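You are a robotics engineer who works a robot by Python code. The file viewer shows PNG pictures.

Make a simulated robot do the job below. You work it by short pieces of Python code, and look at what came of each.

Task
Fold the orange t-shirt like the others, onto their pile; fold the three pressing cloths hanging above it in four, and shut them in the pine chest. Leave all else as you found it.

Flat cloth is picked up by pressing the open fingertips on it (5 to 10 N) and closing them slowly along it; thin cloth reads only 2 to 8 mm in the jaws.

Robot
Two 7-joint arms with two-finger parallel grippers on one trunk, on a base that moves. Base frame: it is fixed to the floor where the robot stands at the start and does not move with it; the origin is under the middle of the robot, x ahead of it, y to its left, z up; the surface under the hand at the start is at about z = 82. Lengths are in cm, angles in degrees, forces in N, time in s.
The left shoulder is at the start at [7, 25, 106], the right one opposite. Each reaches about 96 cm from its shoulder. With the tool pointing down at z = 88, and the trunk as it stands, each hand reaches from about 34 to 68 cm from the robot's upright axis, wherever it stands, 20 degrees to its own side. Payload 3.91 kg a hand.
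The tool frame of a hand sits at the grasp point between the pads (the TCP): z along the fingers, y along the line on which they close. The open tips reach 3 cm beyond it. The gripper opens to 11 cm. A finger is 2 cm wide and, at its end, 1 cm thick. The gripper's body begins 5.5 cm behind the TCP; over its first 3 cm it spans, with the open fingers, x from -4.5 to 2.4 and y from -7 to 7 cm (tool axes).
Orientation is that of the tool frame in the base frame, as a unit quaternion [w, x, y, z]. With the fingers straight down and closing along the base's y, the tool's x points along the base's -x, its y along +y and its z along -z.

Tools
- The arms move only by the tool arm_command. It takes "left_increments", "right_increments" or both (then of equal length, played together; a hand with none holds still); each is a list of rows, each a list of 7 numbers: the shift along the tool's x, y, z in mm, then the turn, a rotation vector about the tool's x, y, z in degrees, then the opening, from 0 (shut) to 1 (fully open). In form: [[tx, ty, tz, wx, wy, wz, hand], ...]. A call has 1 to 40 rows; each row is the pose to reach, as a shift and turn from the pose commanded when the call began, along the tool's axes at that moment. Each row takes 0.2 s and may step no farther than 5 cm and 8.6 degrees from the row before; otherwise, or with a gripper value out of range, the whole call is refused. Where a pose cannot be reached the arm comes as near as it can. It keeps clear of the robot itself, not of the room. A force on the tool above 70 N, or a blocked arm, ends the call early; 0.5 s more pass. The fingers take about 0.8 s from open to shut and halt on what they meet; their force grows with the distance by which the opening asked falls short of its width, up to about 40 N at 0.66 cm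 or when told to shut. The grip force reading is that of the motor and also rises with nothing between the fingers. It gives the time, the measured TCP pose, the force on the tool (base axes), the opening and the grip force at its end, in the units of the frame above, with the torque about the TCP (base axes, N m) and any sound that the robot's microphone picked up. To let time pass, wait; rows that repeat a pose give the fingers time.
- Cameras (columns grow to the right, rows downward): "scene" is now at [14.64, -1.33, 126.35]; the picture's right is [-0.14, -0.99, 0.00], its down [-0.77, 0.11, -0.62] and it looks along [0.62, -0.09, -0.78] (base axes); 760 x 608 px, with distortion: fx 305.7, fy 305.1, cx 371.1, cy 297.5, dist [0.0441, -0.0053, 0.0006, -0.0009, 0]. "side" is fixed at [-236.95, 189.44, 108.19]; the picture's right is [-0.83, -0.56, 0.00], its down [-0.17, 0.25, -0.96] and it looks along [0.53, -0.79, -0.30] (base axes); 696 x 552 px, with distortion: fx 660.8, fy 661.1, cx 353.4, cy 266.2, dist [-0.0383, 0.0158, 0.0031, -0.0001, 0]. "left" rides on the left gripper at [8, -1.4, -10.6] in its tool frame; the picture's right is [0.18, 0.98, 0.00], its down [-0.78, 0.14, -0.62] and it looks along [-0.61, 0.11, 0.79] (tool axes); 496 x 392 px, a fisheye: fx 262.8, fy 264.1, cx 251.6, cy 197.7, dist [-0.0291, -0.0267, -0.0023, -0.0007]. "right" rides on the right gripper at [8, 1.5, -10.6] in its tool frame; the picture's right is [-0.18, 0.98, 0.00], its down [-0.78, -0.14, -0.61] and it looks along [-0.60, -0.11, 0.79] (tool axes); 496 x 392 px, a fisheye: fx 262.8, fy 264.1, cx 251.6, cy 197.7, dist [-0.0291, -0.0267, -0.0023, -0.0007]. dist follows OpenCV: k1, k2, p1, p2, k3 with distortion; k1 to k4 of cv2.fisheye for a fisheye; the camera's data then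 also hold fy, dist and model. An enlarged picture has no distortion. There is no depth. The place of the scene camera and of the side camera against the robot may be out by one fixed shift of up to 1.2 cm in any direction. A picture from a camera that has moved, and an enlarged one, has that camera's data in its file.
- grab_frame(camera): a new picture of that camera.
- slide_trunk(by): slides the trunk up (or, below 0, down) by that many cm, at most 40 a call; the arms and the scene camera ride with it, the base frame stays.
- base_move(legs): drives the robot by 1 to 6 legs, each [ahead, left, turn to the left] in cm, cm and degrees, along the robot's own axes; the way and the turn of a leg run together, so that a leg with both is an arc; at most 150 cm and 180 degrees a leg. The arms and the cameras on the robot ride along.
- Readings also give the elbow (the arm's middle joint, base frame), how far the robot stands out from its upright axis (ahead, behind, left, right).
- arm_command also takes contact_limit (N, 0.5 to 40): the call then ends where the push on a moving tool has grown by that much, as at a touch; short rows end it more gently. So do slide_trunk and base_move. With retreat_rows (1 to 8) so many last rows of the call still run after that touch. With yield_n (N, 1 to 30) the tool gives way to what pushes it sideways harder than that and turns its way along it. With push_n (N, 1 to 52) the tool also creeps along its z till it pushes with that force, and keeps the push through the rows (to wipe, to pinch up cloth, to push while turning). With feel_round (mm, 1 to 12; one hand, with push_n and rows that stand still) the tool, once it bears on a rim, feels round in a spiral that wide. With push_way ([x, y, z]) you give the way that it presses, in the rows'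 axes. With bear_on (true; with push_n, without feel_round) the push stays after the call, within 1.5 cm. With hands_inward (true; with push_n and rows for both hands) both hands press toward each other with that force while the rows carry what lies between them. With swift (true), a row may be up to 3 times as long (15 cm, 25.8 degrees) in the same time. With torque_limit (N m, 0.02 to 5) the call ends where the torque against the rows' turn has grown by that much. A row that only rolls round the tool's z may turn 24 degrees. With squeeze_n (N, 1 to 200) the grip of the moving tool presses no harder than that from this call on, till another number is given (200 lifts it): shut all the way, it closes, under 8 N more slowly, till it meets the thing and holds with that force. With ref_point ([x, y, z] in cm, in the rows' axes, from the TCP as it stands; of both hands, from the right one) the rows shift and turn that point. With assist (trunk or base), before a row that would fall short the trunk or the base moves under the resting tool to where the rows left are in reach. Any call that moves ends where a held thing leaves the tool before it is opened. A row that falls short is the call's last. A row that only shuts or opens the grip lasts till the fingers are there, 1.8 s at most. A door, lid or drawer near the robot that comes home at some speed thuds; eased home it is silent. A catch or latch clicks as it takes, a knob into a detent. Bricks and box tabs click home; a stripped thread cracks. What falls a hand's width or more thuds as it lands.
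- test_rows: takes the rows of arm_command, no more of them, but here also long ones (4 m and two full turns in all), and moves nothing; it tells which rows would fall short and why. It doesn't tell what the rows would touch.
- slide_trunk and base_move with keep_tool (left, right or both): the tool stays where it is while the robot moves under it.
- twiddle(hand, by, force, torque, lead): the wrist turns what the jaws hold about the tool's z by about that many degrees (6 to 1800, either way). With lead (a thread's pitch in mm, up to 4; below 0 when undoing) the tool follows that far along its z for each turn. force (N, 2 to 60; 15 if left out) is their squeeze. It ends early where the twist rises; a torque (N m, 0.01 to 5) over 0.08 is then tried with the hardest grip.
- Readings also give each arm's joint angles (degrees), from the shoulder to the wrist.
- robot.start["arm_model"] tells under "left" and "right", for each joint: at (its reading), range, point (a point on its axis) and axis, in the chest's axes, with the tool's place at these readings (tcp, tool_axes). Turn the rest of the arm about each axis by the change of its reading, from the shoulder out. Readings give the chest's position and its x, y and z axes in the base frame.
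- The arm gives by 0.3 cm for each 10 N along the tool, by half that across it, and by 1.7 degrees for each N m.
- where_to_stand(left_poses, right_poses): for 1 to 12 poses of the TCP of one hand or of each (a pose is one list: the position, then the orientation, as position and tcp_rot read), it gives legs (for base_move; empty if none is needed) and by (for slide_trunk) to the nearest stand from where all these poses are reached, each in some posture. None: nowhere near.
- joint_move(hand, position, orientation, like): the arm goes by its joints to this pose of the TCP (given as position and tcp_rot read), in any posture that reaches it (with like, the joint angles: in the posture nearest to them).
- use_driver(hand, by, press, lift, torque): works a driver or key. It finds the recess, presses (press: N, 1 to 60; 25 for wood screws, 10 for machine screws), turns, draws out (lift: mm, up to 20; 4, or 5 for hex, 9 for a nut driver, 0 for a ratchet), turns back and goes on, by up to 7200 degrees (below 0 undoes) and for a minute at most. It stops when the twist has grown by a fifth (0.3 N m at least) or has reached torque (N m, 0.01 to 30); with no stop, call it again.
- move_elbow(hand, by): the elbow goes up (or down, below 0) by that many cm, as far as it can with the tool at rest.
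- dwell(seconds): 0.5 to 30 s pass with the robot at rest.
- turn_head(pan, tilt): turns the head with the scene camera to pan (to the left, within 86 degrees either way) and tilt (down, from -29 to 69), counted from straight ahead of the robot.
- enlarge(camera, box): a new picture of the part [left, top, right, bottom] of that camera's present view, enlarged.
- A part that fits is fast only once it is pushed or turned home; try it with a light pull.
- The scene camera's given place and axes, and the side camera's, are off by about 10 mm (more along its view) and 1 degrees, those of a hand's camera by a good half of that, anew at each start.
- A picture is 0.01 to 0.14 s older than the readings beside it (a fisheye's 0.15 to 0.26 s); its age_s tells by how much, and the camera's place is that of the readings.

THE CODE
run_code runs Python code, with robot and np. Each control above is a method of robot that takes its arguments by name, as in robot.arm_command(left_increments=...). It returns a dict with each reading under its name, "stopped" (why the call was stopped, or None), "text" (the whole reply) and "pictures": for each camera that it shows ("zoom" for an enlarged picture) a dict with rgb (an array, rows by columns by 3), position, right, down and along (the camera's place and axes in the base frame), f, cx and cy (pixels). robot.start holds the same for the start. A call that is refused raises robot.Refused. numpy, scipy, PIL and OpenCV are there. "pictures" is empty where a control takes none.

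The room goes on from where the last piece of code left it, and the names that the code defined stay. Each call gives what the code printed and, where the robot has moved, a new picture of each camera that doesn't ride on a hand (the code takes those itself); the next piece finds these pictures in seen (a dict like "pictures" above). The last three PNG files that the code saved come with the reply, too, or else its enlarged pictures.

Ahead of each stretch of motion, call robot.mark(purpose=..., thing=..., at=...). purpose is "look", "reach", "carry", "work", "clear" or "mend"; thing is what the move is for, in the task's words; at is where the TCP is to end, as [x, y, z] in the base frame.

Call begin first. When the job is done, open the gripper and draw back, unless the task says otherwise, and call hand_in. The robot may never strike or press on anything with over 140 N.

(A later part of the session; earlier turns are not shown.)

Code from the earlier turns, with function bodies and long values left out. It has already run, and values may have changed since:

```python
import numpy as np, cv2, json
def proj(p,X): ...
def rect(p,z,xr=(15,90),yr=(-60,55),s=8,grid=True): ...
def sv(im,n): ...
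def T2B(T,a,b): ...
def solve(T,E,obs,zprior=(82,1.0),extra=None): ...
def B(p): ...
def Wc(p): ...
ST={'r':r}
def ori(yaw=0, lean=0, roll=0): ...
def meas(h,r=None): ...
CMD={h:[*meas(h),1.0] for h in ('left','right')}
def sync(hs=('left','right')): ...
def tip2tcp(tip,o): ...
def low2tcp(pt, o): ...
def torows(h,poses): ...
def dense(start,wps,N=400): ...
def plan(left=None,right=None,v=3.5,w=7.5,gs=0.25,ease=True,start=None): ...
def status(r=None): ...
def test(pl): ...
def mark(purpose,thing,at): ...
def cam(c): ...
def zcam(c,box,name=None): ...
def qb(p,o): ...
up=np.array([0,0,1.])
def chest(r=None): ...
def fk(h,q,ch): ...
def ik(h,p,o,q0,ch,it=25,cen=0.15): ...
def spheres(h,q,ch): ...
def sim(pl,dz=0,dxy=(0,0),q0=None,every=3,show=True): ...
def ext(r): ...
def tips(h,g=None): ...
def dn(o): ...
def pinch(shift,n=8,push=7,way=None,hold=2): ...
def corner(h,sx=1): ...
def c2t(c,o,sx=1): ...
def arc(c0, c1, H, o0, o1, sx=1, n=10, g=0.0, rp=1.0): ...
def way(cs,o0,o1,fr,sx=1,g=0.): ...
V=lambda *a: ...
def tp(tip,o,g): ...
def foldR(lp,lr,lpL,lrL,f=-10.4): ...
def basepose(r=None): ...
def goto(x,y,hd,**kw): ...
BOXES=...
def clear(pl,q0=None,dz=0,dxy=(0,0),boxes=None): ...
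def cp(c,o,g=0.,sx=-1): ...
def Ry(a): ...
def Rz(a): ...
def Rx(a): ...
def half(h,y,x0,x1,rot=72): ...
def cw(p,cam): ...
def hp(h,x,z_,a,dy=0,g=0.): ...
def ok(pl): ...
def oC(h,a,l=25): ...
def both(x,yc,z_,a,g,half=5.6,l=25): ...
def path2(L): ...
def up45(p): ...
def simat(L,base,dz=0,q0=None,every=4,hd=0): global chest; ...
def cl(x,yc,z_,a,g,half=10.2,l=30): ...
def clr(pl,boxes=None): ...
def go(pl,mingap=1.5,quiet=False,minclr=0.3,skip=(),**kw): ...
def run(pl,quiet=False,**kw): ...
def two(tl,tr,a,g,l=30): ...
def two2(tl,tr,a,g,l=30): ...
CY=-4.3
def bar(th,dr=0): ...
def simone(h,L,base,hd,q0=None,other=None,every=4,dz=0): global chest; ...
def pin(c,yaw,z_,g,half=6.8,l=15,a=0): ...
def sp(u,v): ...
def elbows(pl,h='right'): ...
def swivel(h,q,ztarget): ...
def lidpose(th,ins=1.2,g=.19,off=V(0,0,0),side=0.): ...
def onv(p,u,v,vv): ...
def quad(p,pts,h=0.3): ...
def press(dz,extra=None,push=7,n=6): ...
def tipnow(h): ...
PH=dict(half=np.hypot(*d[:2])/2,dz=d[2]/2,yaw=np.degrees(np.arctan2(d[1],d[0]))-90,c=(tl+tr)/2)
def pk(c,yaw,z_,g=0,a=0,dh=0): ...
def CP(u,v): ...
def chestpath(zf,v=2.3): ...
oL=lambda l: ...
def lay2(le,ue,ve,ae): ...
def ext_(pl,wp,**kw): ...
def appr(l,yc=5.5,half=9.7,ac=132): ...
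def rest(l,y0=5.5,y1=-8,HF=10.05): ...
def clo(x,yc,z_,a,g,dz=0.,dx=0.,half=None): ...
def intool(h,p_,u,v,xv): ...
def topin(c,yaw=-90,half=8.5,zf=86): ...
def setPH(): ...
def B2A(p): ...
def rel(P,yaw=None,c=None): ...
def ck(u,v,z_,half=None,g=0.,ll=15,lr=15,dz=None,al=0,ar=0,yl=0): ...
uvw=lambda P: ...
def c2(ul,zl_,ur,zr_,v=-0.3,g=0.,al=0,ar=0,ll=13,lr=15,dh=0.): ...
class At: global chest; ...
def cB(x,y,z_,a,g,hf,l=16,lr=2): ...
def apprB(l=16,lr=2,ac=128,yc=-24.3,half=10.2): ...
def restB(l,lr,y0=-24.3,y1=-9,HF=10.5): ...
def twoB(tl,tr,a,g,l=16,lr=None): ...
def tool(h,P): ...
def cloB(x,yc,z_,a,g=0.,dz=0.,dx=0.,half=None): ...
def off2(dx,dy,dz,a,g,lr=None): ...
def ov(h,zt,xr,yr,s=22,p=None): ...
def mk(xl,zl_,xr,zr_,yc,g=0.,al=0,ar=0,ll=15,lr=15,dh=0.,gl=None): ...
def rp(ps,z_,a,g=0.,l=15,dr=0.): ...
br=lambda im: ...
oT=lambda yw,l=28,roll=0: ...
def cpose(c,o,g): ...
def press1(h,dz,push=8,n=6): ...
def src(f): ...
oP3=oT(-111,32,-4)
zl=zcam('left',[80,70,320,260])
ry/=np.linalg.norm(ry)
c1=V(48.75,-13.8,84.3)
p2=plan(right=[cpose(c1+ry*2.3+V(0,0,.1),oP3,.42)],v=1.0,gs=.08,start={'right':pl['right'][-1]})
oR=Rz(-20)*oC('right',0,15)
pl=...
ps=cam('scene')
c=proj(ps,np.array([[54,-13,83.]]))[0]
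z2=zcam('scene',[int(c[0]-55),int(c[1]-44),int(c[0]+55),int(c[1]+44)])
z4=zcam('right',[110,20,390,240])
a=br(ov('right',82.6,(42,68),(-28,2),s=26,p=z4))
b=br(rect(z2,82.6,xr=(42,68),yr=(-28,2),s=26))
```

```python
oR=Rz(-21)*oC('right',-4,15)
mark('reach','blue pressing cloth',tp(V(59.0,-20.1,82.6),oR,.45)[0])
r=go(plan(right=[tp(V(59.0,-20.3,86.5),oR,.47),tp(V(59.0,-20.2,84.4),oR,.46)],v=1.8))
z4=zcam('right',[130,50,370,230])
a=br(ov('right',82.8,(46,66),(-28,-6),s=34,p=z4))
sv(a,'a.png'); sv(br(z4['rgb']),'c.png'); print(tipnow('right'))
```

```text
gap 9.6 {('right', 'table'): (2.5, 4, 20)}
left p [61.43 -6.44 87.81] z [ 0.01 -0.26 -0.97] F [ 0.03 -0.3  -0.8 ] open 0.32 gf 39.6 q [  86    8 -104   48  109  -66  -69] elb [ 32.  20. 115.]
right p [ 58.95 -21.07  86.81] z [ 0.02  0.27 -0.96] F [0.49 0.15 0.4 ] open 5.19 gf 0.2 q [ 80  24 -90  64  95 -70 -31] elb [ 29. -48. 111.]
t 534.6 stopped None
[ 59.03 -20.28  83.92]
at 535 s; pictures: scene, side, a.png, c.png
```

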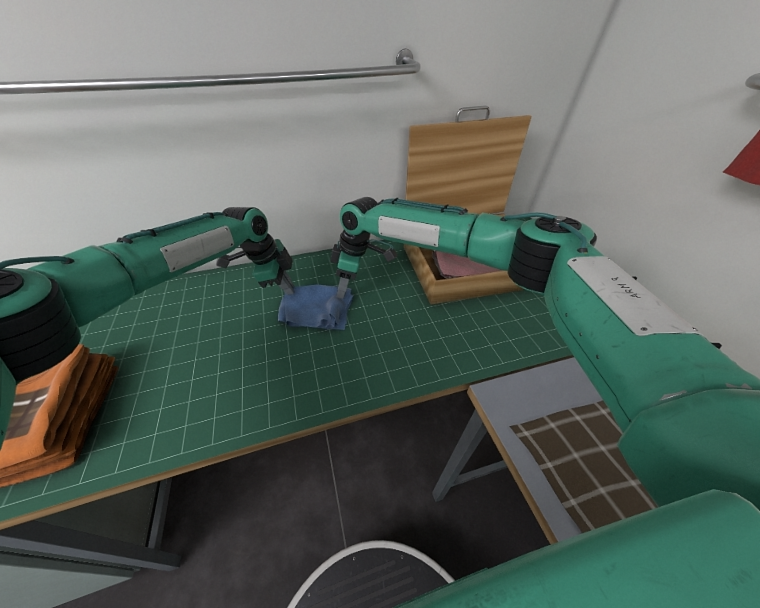

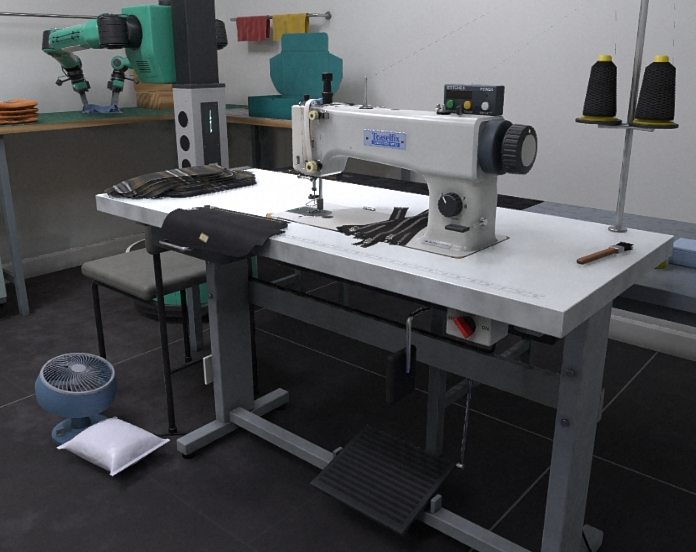

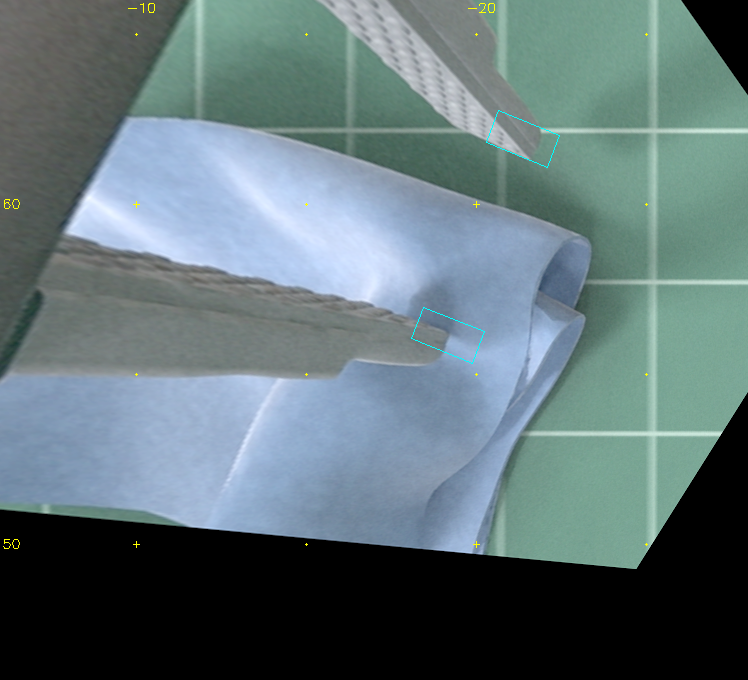

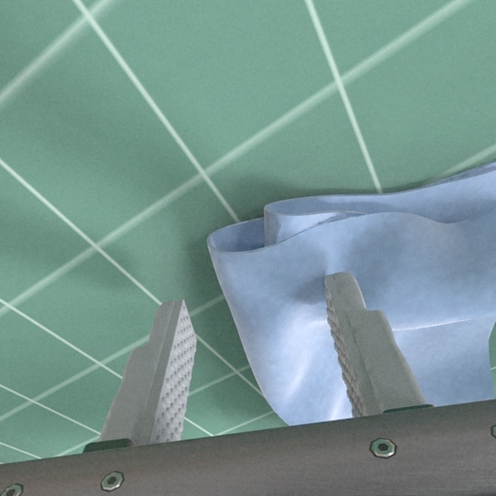

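```python
e_=V(0.934,-0.358,0); n_=V(0.358,0.934,0)
t0=V(59.0,-20.2,0)-0.5*e_-0.4*n_
r=run(plan(right=[tp(t0+V(0,0,83.9),oR,.46),tp(t0+V(0,0,83.3),oR,.46)],v=0.6,ease=False),quiet=True)
press1('right',0.6,push=7,n=7)
z4=zcam('right',[130,50,370,230]); sv(br(z4['rgb']),'c.png'); print(tipnow('right'))
```

```text
F [-1.46 -0.46  6.4 ] [ 58.05 -21.29  82.09]
[ 58.42 -20.39  82.35]
at 537 s; pictures: scene, side, c.png
```

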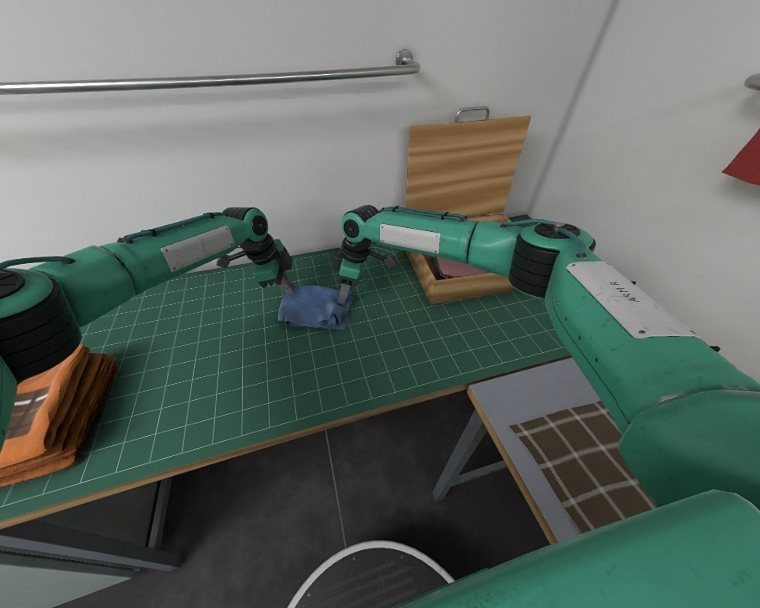

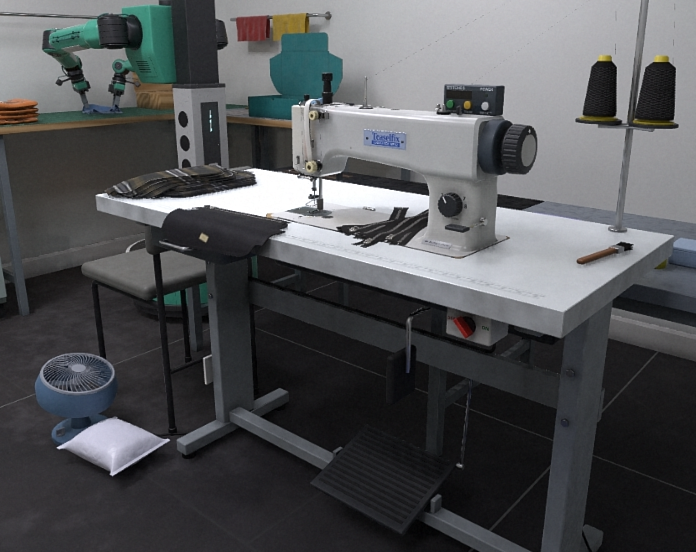

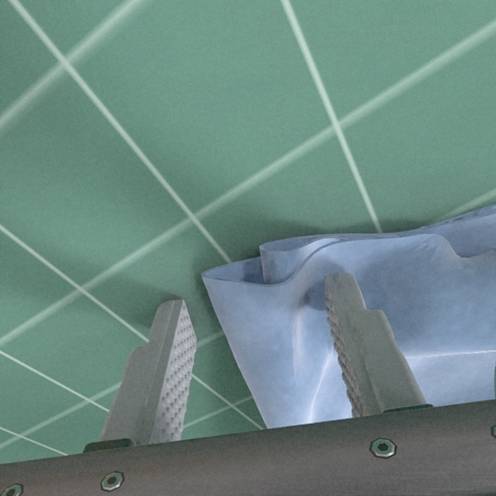

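```python
r=pinch({'right':-2.35*e_},n=10,push=7,hold=2)
print(r['stopped'])
if CMD['right'][2]>0 or r['right_opening']>1.0:
    p,o,g=CMD['right']; r=run({'right':[(p,o,0.)]*2})
z4=zcam('right',[150,70,350,220]); sv(br(z4['rgb']),'c.png'); print(tipnow('right'))
ps=cam('scene'); c=proj(ps,np.array([[54,-13,83.]]))[0]
z2=zcam('scene',[int(c[0]-55),int(c[1]-44),int(c[0]+55),int(c[1]+44)]); sv(br(z2['rgb']),'b.png')
setPH()
```

```text
left p [61.4  -6.49 87.82] z [ 0.01 -0.26 -0.96] F [-0.58 -2.07 -0.9 ] open 0.32 gf 40.5 q [  86    8 -104   48  109  -66  -69] elb [ 32.  20. 115.]
right p [ 56.21 -20.35  85.42] z [ 0.03  0.27 -0.96] F [3.17 1.44 7.1 ] open 0.67 gf 10.2 q [ 78  27 -91  71  92 -68 -26] elb [ 28. -50. 110.]
t 539.9 stopped None
None
[ 56.3  -19.54  82.53]
{'half': np.float64(6.64735354160723), 'dz': np.float64(1.1961149495455814), 'yaw': np.float64(-22.671217794531884), 'c': array([ 58.87, -13.41,  83.73])}
at 540 s; pictures: scene, side, c.png, b.png
```

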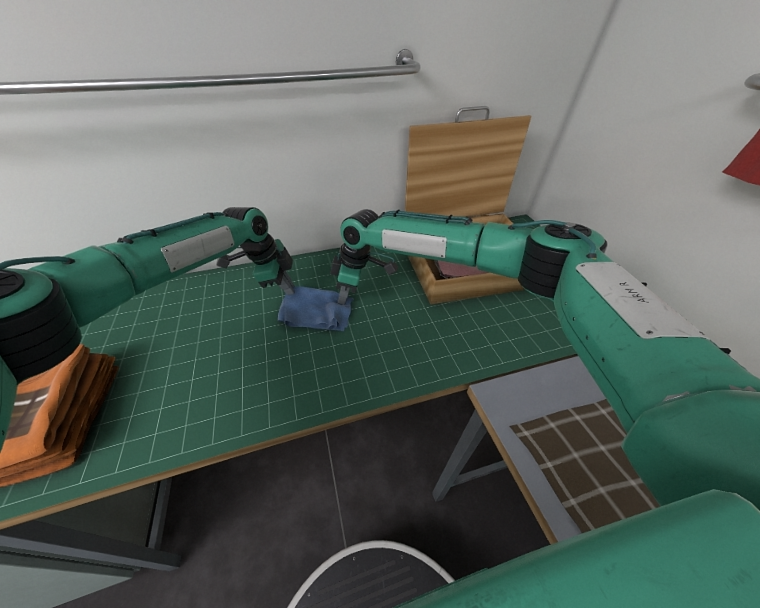

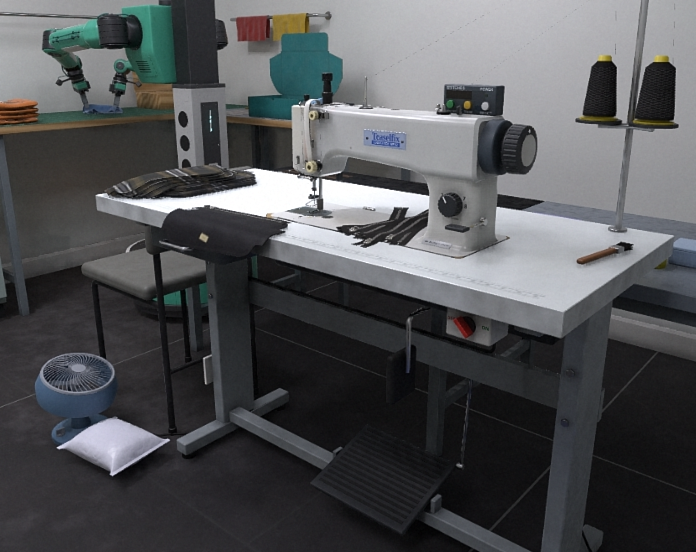

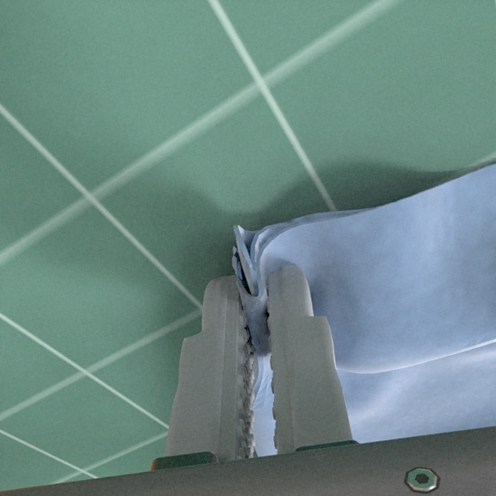

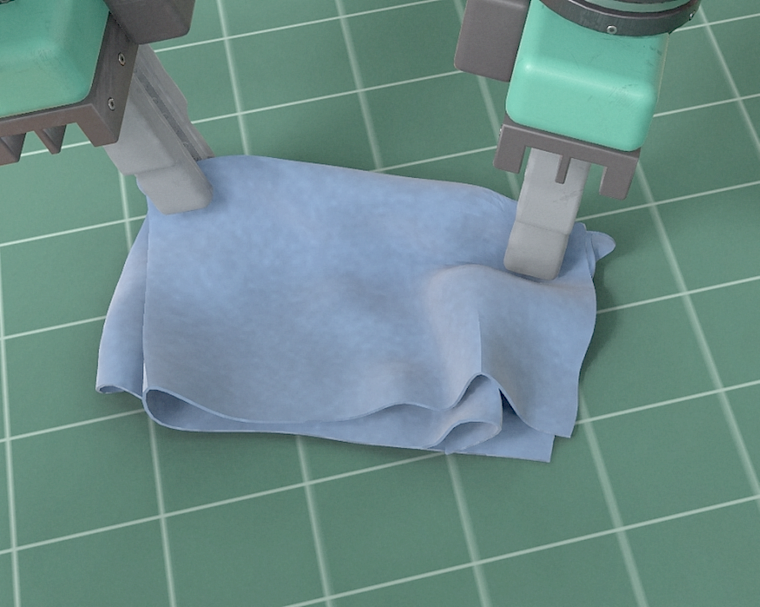

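```python
z4=zcam('right',[215,130,295,210]); sv(br(z4['rgb']),'c.png')
c=proj(ps,np.array([[56.5,-20,83.5]]))[0]
z2=zcam('scene',[int(c[0]-20),int(c[1]-16),int(c[0]+20),int(c[1]+16)]); sv(br(z2['rgb']),'b.png')
zl=zcam('left',[80,70,320,260]); sv(br(zl['rgb']),'a.png')
print(CMD['right'][2]); print(ST['r']['text'][:1500])
```

```text
0.0
time_s: 539.9
left_position: [60.37, -12.93, 87.82]
left_tcp_rot: [0.104, 0.818, 0.56, -0.082]
left_wrist_force: [-0.8, -2.0, -0.9]
left_mean force: [-0.8, -2.12, -0.87]
left_torque: [-0.01, 0.09, 0.03]
left_opening: 0.32
left_finger_force: 40.5
left_joint angles: [86.2, 8.1, -104.2, 48.3, 109.3, -66.4, -69.3]
left_elbow: [33.72, 16.59, 114.89]
right_position: [53.75, -26.17, 85.42]
right_tcp_rot: [0.095, -0.515, 0.846, 0.099]
right_wrist_force: [3.3, 1.1, 7.1]
right_mean force: [3.36, 1.19, 7.01]
right_torque: [0.0, 0.0, 0.03]
right_opening: 0.67
right_finger_force: 10.2
right_joint angles: [77.8, 26.6, -90.6, 70.7, 91.8, -68.5, -26.5]
right_elbow: [22.51, -52.5, 110.3]
right joints allow a turn about the tool's z of: [200.0, -140.0]
trunk travel left (down, up): [-61.6, 32.4]
robot x, y, heading: [-15.29, -7.26, -6.0]
stands out: [82.0, 29.0, 37.0, 48.0]
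chest position: [-15.26, -7.23, 118.04]
chest axes: [[0.9946, -0.1039, -0.0046], [0.104, 0.9946, 0.0004], [0.0046, -0.0009, 1.0]]
head pan, tilt: [-15.1, 45.0]
at 540 s; pictures: c.png, b.png, a.png
```

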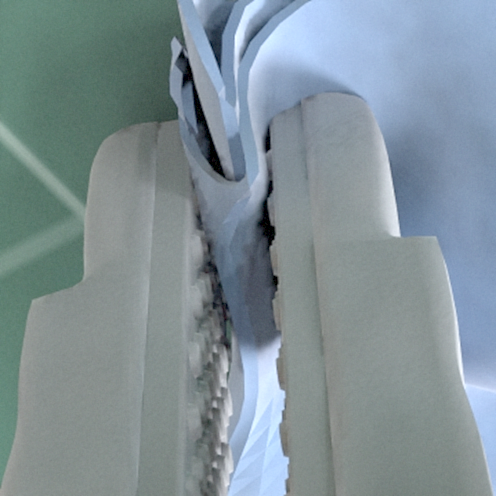

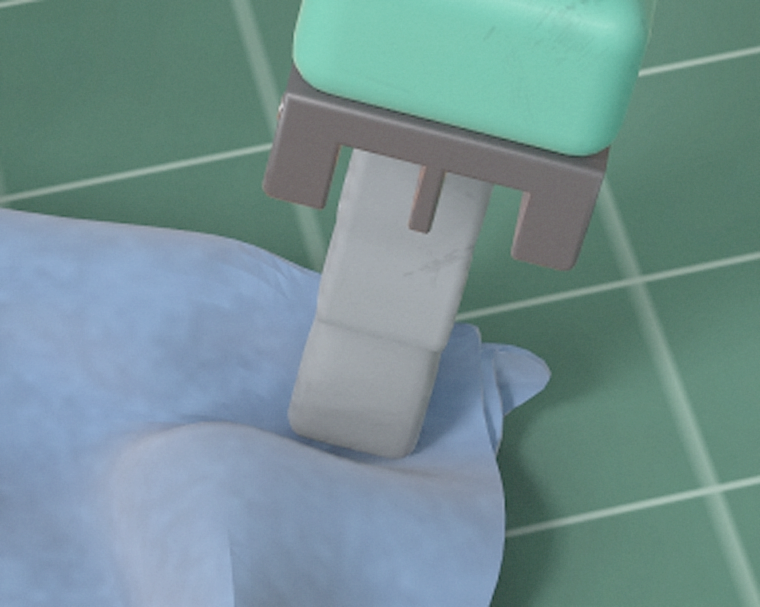

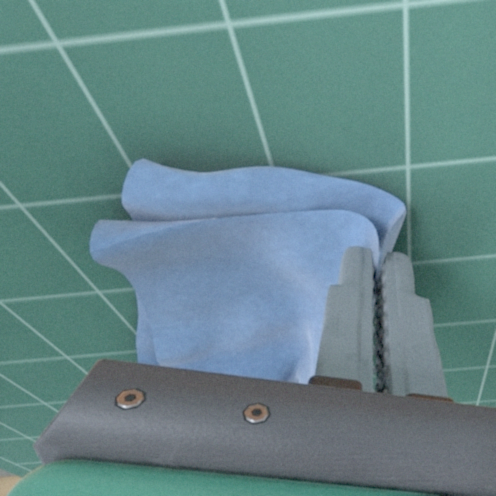

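```python
bA=basepose(); bB=V(1,-8.7,-20); cA=B2A(CP(19.5,0)); yA=CY+bA[2]-bB[2]; print(bA,cA,yA)
PH.update(half=6.7,dz=0.6)
mark('carry','blue pressing cloth',V(*cA[:2],106))
p,o,g=CMD['right']; r=run({'right':[(p+0.3*up,o,0.)]},squeeze_n=200)
W=[pk(V(57.6,-12.9),-22,87.0,a=0),pk(V(55.0,-12.3),-20,92.0),pk(V(53.6,-13.5),-15,97.0)]
r=go(plan(**path2(W),v=2.2))
ps=cam('scene'); c=proj(ps,np.array([[53.6,-13.5,93.]]))[0]
z2=zcam('scene',[int(c[0]-70),int(c[1]-56),int(c[0]+70),int(c[1]+56)]); sv(br(z2['rgb']),'b.png')
z4=zcam('right',[150,20,350,220]); sv(br(z4['rgb']),'c.png')
zl=zcam('left',[150,20,350,220]); sv(br(zl['rgb']),'a.png')
```

```text
[-14.44  -8.83   0.06] [ 51.8  -37.01] 15.759328473804647
left p [61.42 -6.48 87.79] z [ 0.01 -0.26 -0.96] F [-0.64 -2.48 -0.7 ] open 0.32 gf 39.9 q [  86    8 -104   48  109  -66  -69] elb [ 32.  20. 115.]
right p [ 56.19 -20.37  85.51] z [ 0.03  0.27 -0.96] F [1.93 1.71 2.5 ] open 0.61 gf 8.0 q [ 78  27 -90  71  92 -69 -26] elb [ 28. -50. 110.]
t 540.4 stopped None
gap 9.7 {('left', 'table'): (3.8, 0, 20), ('right', 'table'): (1.7, 0, 20)}
left p [ 55.6   -6.28 100.05] z [-0.07 -0.24 -0.97] F [-0.23 -1.63 -0.4 ] open 0.32 gf 40.1 q [  97   15 -102   66  113  -76  -58] elb [ 31.  25. 122.]
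right p [ 51.66 -20.62  98.91] z [ 0.06  0.25 -0.97] F [ 0.95  1.51 -0.2 ] open 0.43 gf 40.0 q [ 88  34 -88  88  94 -77 -21] elb [ 27. -54. 117.]
t 542.6 stopped None
at 543 s; pictures: scene, side, b.png, c.png, a.png
```

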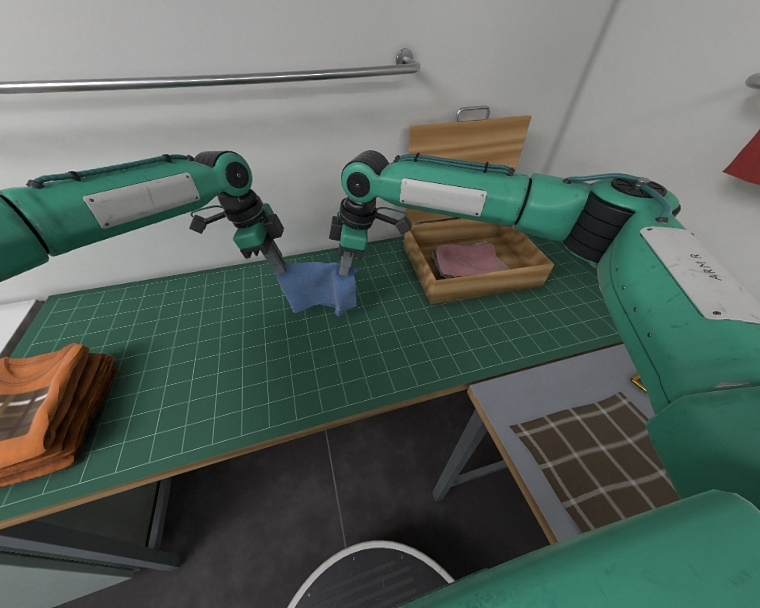

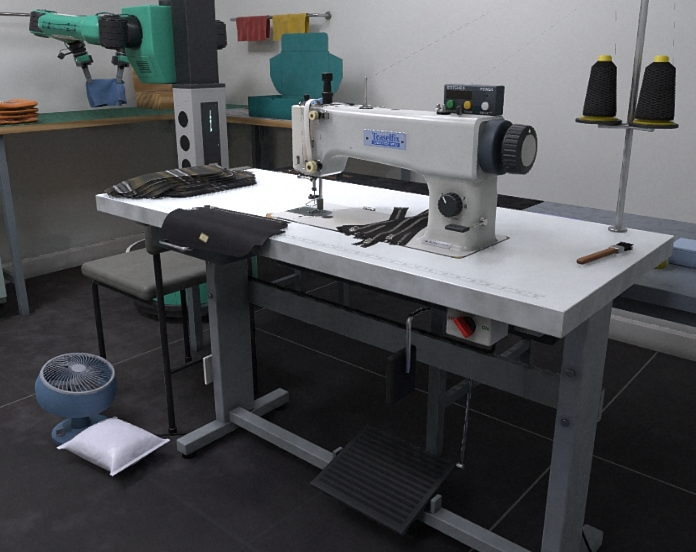

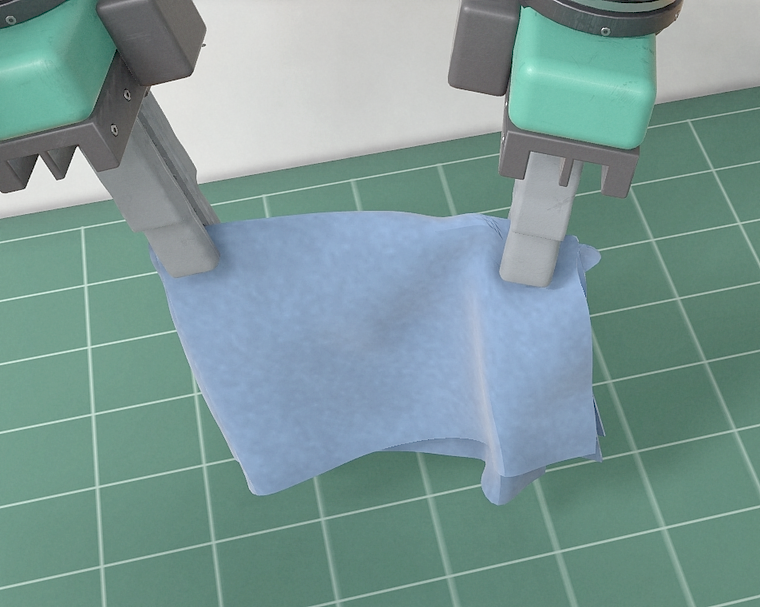

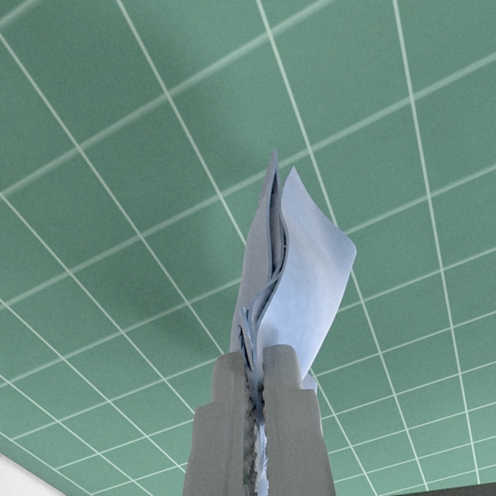

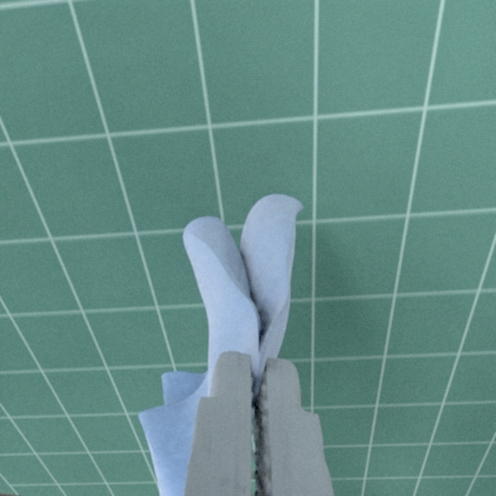

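```python
zs=robot.enlarge(camera='side',box=[70,55,145,115])['pictures']['zoom']; sv(br(zs['rgb']),'a.png')
c=proj(ps,np.array([[52,-17,89.]]))[0]
z2=zcam('scene',[int(c[0]-28),int(c[1]-24),int(c[0]+28),int(c[1]+21)]); sv(br(z2['rgb']),'b.png')
z4=zcam('right',[225,70,310,175]); sv(br(z4['rgb']),'c.png')
```

```text
at 544 s; pictures: a.png, b.png, c.png
```

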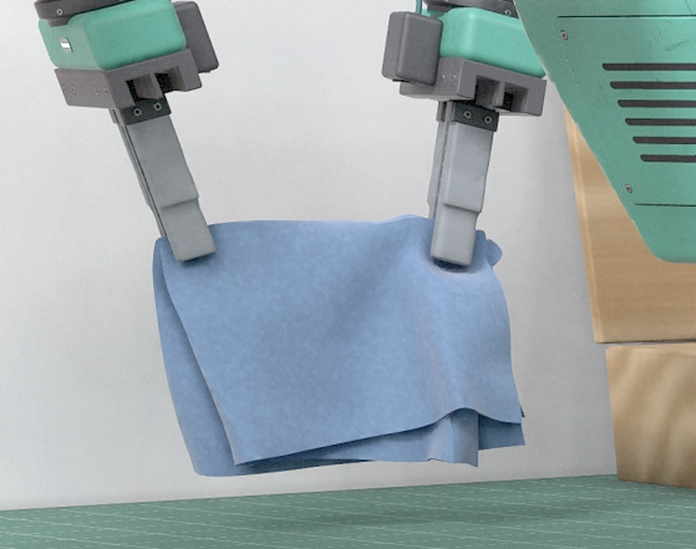

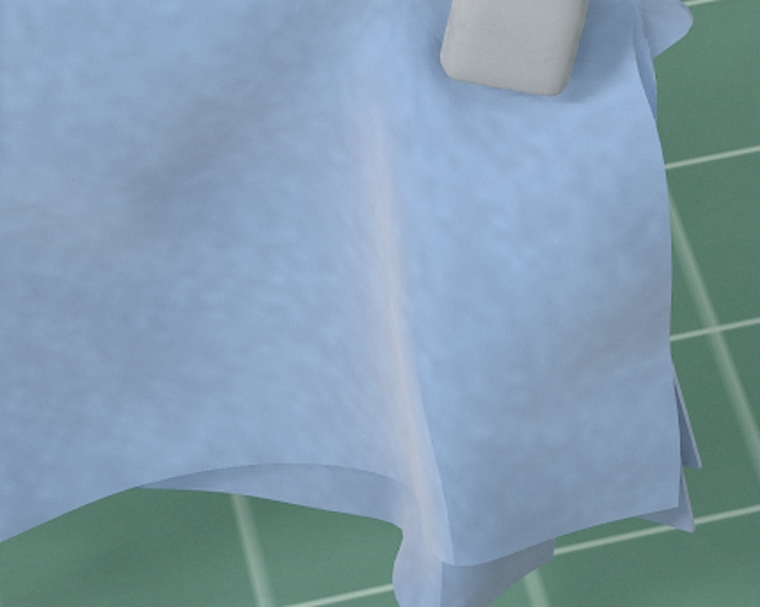

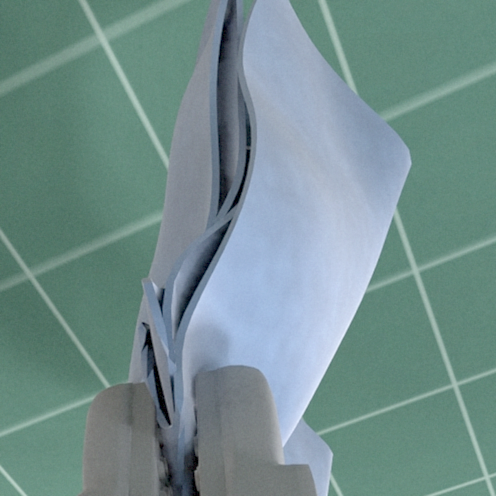

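```python
def pk2(c,yaw,z_,ll=15,lr=15,g=0.,al=0,ar=0):
    Q=Rz(yaw)
    return {'left':tp(V(c[0],c[1],z_+PH['dz'])+Q.apply([0,PH['half'],0]),Q*oC('left',al,ll),g),'right':tp(V(c[0],c[1],z_-PH['dz'])+Q.apply([0,-PH['half'],0]),Q*oC('right',ar,lr),g)}
PH.update(half=6.6,dz=0.45)
W=[pk2(V(52.8,-18),-8,100.5,ll=8,lr=14),pk2(V(52.2,-27),4,102.8,ll=0,lr=13),pk2(cA,yA,103,ll=-3,lr=12)]
pl=plan(**path2(W),v=3.0)
test(pl); sim(pl); print(clr(pl))
```

```text
11 left hand would fall short: row 11 (row 11: joint 2 at its end (1 is at the shoulder); short by 1.1 cm and 1.0 degrees; no clear posture reaches the last pose from here; it does with the base 7.1 cm ahead and -7.1 to the left and the trunk moved by -15.0; with assist the robot looks for a place from which the rows are in reach)
0 err 0.0 gap 9.9 tab 22.9 xhi 63 [ 95  15 -95  66 107 -80 -54] [ 89  34 -87  87  95 -78 -24]
3 err 0.0 gap 7.9 tab 26.7 xhi 61 [ 99   6 -96  64 104 -85 -37] [ 92  39 -87  85 100 -84 -40]
6 err 0.0 gap 6.6 tab 28.1 xhi 61 [101  -8 -97  52 104 -90 -25] [ 95  44 -89  80 104 -88 -59]
9 err 1.6 gap 7.0 tab 28.3 xhi 62 [ 98 -22 -93  32  98 -96 -20] [ 97  47 -92  74 106 -91 -77]
10 err 4.1 gap 8.7 tab 28.3 xhi 62 [ 98 -22 -91  30  96 -97 -19] [ 97  47 -93  73 106 -92 -80]
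{'err': 4.1, 'gap': 6.2, 'table': 22.9, 'xmax': 63.3}
{}
at 544 s; pictures: scene, side
```

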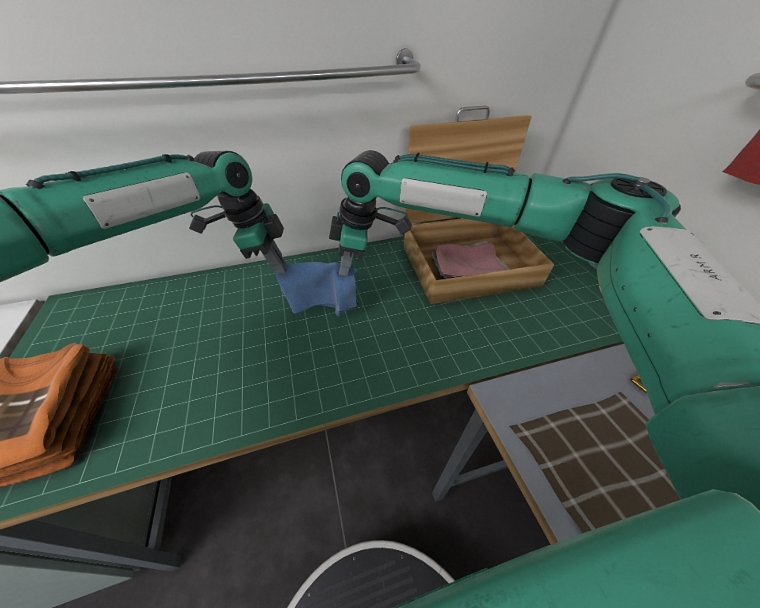

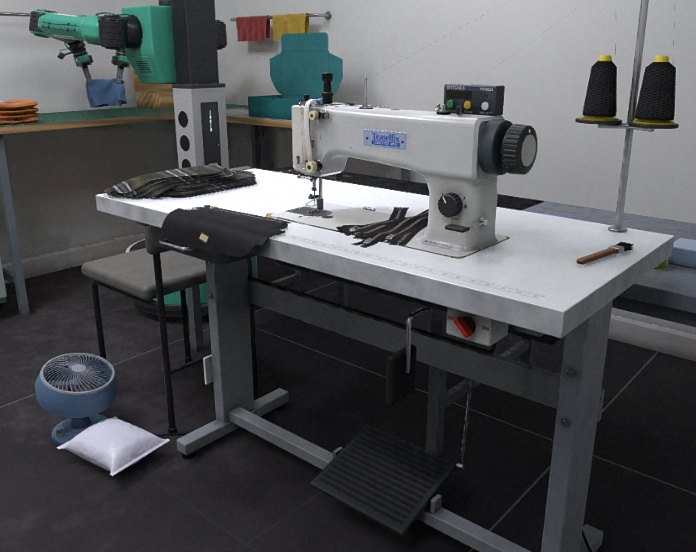

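```python
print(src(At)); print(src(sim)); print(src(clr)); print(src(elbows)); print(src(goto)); print(BOXES)
for ll in (2,4,6):
    W=[pk2(V(52.8,-18),-8,100.5,ll=6,lr=14),pk2(V(52.2,-27),4,102.6,ll=1,lr=13),pk2(cA,yA,102.6,ll=ll,lr=12)]
    pl=plan(**path2(W),v=3.0); test(pl); sim(pl,show=False)
```

```text
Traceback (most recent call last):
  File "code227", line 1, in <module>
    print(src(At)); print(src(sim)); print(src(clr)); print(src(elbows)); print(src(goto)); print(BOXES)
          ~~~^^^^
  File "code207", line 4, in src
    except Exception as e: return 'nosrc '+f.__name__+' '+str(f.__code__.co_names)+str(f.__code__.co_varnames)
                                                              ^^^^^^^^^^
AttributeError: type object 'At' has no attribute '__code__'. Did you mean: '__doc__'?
at 544 s; pictures: none, as the robot has not moved
```

```python
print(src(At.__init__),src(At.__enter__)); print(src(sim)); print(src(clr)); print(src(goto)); print(BOXES)
for ll in (2,4,6):
    W=[pk2(V(52.8,-18),-8,100.5,ll=6,lr=14),pk2(V(52.2,-27),4,102.6,ll=1,lr=13),pk2(cA,yA,102.6,ll=ll,lr=12)]
    pl=plan(**path2(W),v=3.0); test(pl); sim(pl,show=False)
```

```text
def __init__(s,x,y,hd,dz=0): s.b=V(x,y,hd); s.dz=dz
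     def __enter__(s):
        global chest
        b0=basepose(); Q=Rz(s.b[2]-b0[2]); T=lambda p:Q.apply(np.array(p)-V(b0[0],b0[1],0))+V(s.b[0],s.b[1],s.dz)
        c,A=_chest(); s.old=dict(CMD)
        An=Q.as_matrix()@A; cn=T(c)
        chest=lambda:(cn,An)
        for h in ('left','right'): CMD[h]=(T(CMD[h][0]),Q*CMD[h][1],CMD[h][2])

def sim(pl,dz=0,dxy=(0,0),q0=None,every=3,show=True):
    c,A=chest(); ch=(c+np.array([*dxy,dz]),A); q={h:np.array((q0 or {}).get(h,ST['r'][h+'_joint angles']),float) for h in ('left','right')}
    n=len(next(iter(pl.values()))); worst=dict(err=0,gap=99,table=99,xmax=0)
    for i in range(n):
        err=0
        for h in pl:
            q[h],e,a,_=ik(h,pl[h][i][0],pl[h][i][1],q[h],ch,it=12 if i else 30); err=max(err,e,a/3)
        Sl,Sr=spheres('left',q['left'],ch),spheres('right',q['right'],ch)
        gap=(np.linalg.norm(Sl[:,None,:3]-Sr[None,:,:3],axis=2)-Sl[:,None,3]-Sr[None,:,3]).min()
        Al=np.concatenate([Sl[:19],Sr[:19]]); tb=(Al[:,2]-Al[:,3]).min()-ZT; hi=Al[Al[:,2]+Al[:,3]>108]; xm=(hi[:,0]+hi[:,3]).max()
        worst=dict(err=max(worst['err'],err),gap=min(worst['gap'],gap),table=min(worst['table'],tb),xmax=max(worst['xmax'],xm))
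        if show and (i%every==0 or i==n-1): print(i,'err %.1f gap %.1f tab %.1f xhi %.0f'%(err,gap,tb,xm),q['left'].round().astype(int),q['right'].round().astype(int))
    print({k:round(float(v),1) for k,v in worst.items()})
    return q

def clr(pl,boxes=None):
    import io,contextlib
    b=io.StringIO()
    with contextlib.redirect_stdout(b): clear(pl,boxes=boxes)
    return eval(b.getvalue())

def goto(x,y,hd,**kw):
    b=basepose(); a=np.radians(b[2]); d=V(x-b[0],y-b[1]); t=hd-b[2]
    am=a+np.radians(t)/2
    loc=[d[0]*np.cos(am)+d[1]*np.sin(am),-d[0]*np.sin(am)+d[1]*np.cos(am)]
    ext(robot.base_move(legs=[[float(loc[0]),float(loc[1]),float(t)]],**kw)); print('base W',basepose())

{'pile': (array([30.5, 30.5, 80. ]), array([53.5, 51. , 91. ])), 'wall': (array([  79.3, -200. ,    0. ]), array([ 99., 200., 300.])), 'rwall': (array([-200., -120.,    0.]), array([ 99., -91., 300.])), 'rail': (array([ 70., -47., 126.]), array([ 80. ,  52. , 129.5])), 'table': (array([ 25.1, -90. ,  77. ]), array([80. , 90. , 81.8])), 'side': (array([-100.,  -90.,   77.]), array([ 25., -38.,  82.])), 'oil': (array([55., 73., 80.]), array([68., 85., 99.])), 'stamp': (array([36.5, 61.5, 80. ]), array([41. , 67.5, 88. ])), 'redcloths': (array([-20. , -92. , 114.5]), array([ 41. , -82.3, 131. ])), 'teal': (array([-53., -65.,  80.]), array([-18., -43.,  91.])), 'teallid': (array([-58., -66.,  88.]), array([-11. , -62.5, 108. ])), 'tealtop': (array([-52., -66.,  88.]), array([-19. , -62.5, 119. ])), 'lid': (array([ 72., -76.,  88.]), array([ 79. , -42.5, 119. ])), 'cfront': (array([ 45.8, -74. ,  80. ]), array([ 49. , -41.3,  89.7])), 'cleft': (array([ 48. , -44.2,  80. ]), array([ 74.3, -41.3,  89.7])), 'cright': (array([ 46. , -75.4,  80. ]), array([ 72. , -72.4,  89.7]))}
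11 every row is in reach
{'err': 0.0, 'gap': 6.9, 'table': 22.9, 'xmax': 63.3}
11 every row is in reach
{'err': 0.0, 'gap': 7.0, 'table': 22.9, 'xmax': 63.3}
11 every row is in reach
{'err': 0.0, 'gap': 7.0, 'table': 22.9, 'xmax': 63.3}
at 544 s; pictures: scene, side
```

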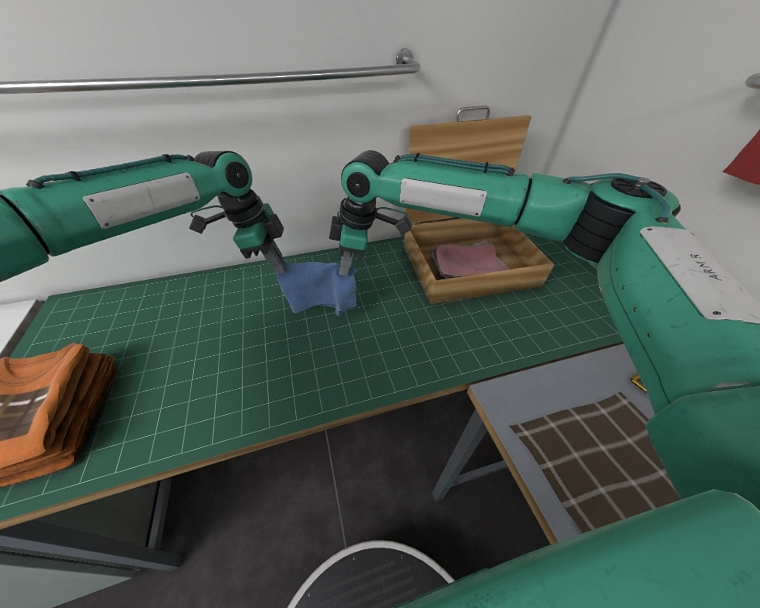

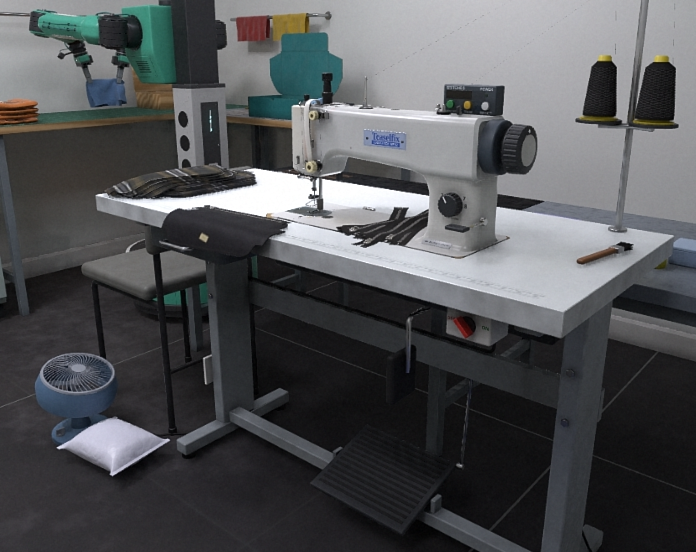

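```python
W=[pk2(V(52.8,-18),-8,100.5,ll=6,lr=14),pk2(V(52.2,-27),4,102.6,ll=1,lr=13),pk2(cA,yA,102.8,ll=2,lr=12)]
r=go(plan(**path2(W),v=3.0))
ps=cam('scene'); c=proj(ps,np.array([[cA[0],cA[1],99.]]))[0]
z2=zcam('scene',[int(c[0]-80),int(c[1]-64),int(c[0]+80),int(c[1]+64)]); sv(br(z2['rgb']),'b.png')
z4=zcam('right',[150,20,350,220]); zl=zcam('left',[150,20,350,220]); sv(np.hstack([br(zl['rgb']),br(z4['rgb'])]),'a.png')
for f in (0.33,0.66,1.0):
    with At(*(bA+(bB-bA)*f)):
        print(f,clr({h:[CMD[h]] for h in ('left','right')}))
```

```text
gap 6.9 {}
left p [ 49.98 -30.59 105.65] z [ 0.   -0.03 -1.  ] F [ 0.13 -0.29 -0.8 ] open 0.32 gf 40.3 q [ 103  -21 -105   39  113  -86  -17] elb [ 28.   0. 126.]
right p [ 53.74 -43.95 105.02] z [-0.06  0.19 -0.98] F [ 0.65  0.47 -0.2 ] open 0.43 gf 39.7 q [ 92  47 -84  74 100 -96 -78] elb [ 21. -62. 119.]
t 547.5 stopped None
0.33 {}
0.66 {('right', 'redcloths'): (6.8, 'row', 0, 'sph', 5)}
1.0 {('right', 'redcloths'): (4.6, 'row', 0, 'sph', 5)}
at 548 s; pictures: scene, side, b.png, a.png
```

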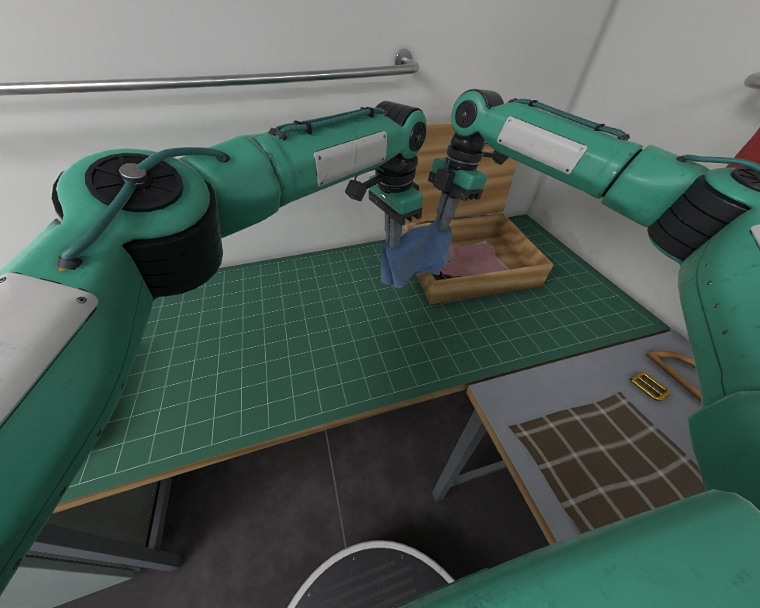

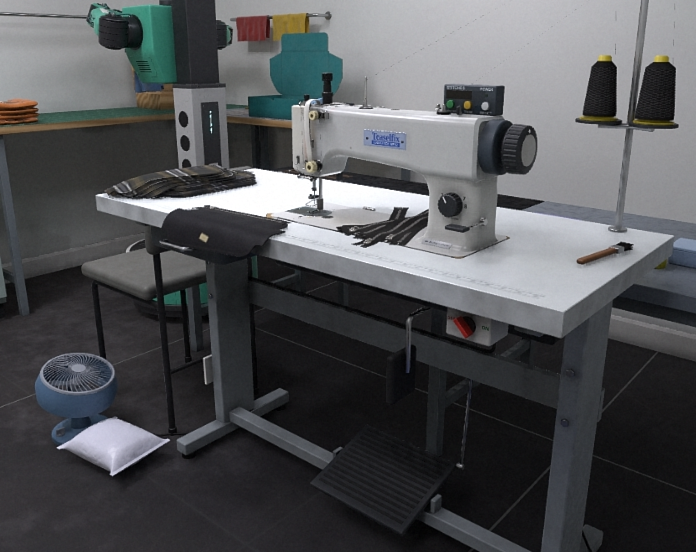

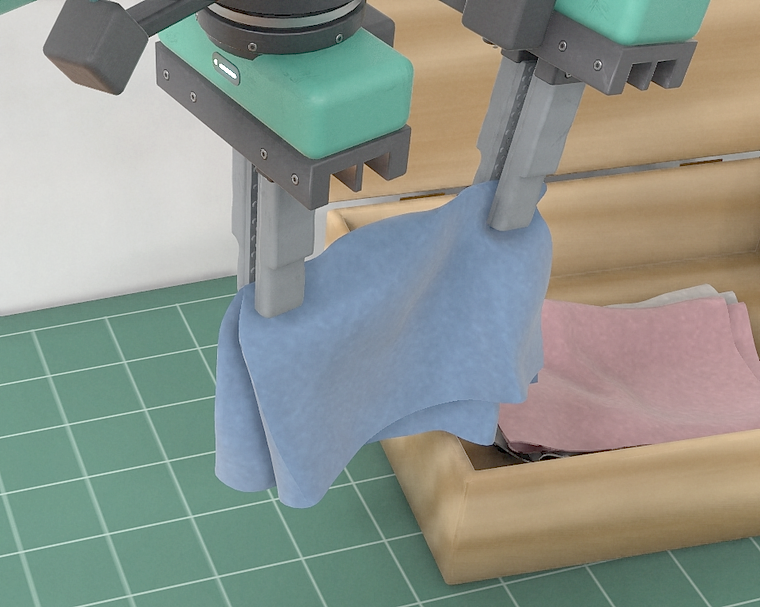

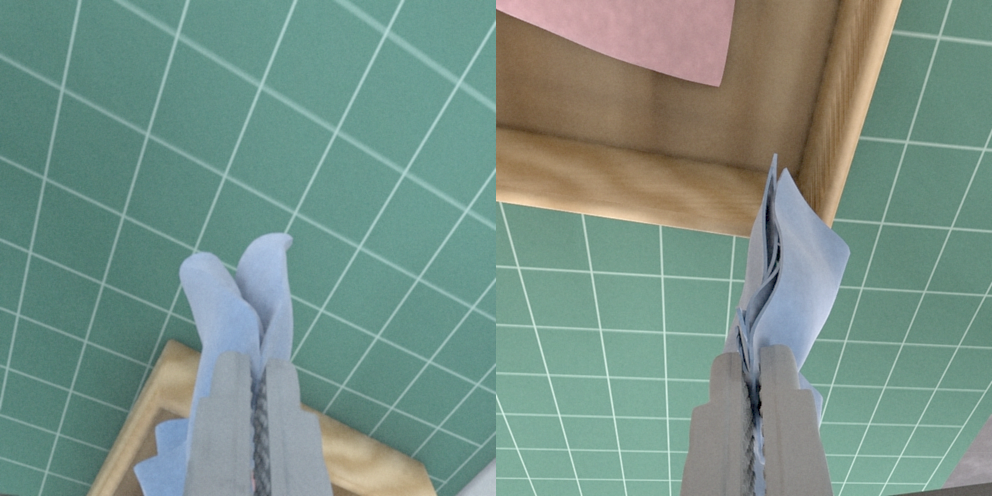

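```python
mark('carry','blue pressing cloth',V(*CP(19.5,0),105.5))
goto(1,-8.7,-20)
print([uvw(tipnow(h)) for h in ('left','right')])
z2=zcam('scene',[315,190,475,318]); sv(br(z2['rgb']),'b.png')
pr_=cam('right'); pl_=cam('left')
sv(np.hstack([br(pl_['rgb']),br(pr_['rgb'])]),'a.png')
```

```text
trunk travel left (down, up): [-61.6, 32.4]
robot x, y, heading: [-0.67, -8.56, -26.3]
chest position: [-0.08, -9.15, 118.09]
head pan, tilt: [-15.1, 45.0]
base W [  0.24  -8.58 -20.24]
[array([ 19.7,   6.3, 102.6]), array([ 19.6,  -6.8, 102. ])]
at 550 s; pictures: scene, side, b.png, a.png
```

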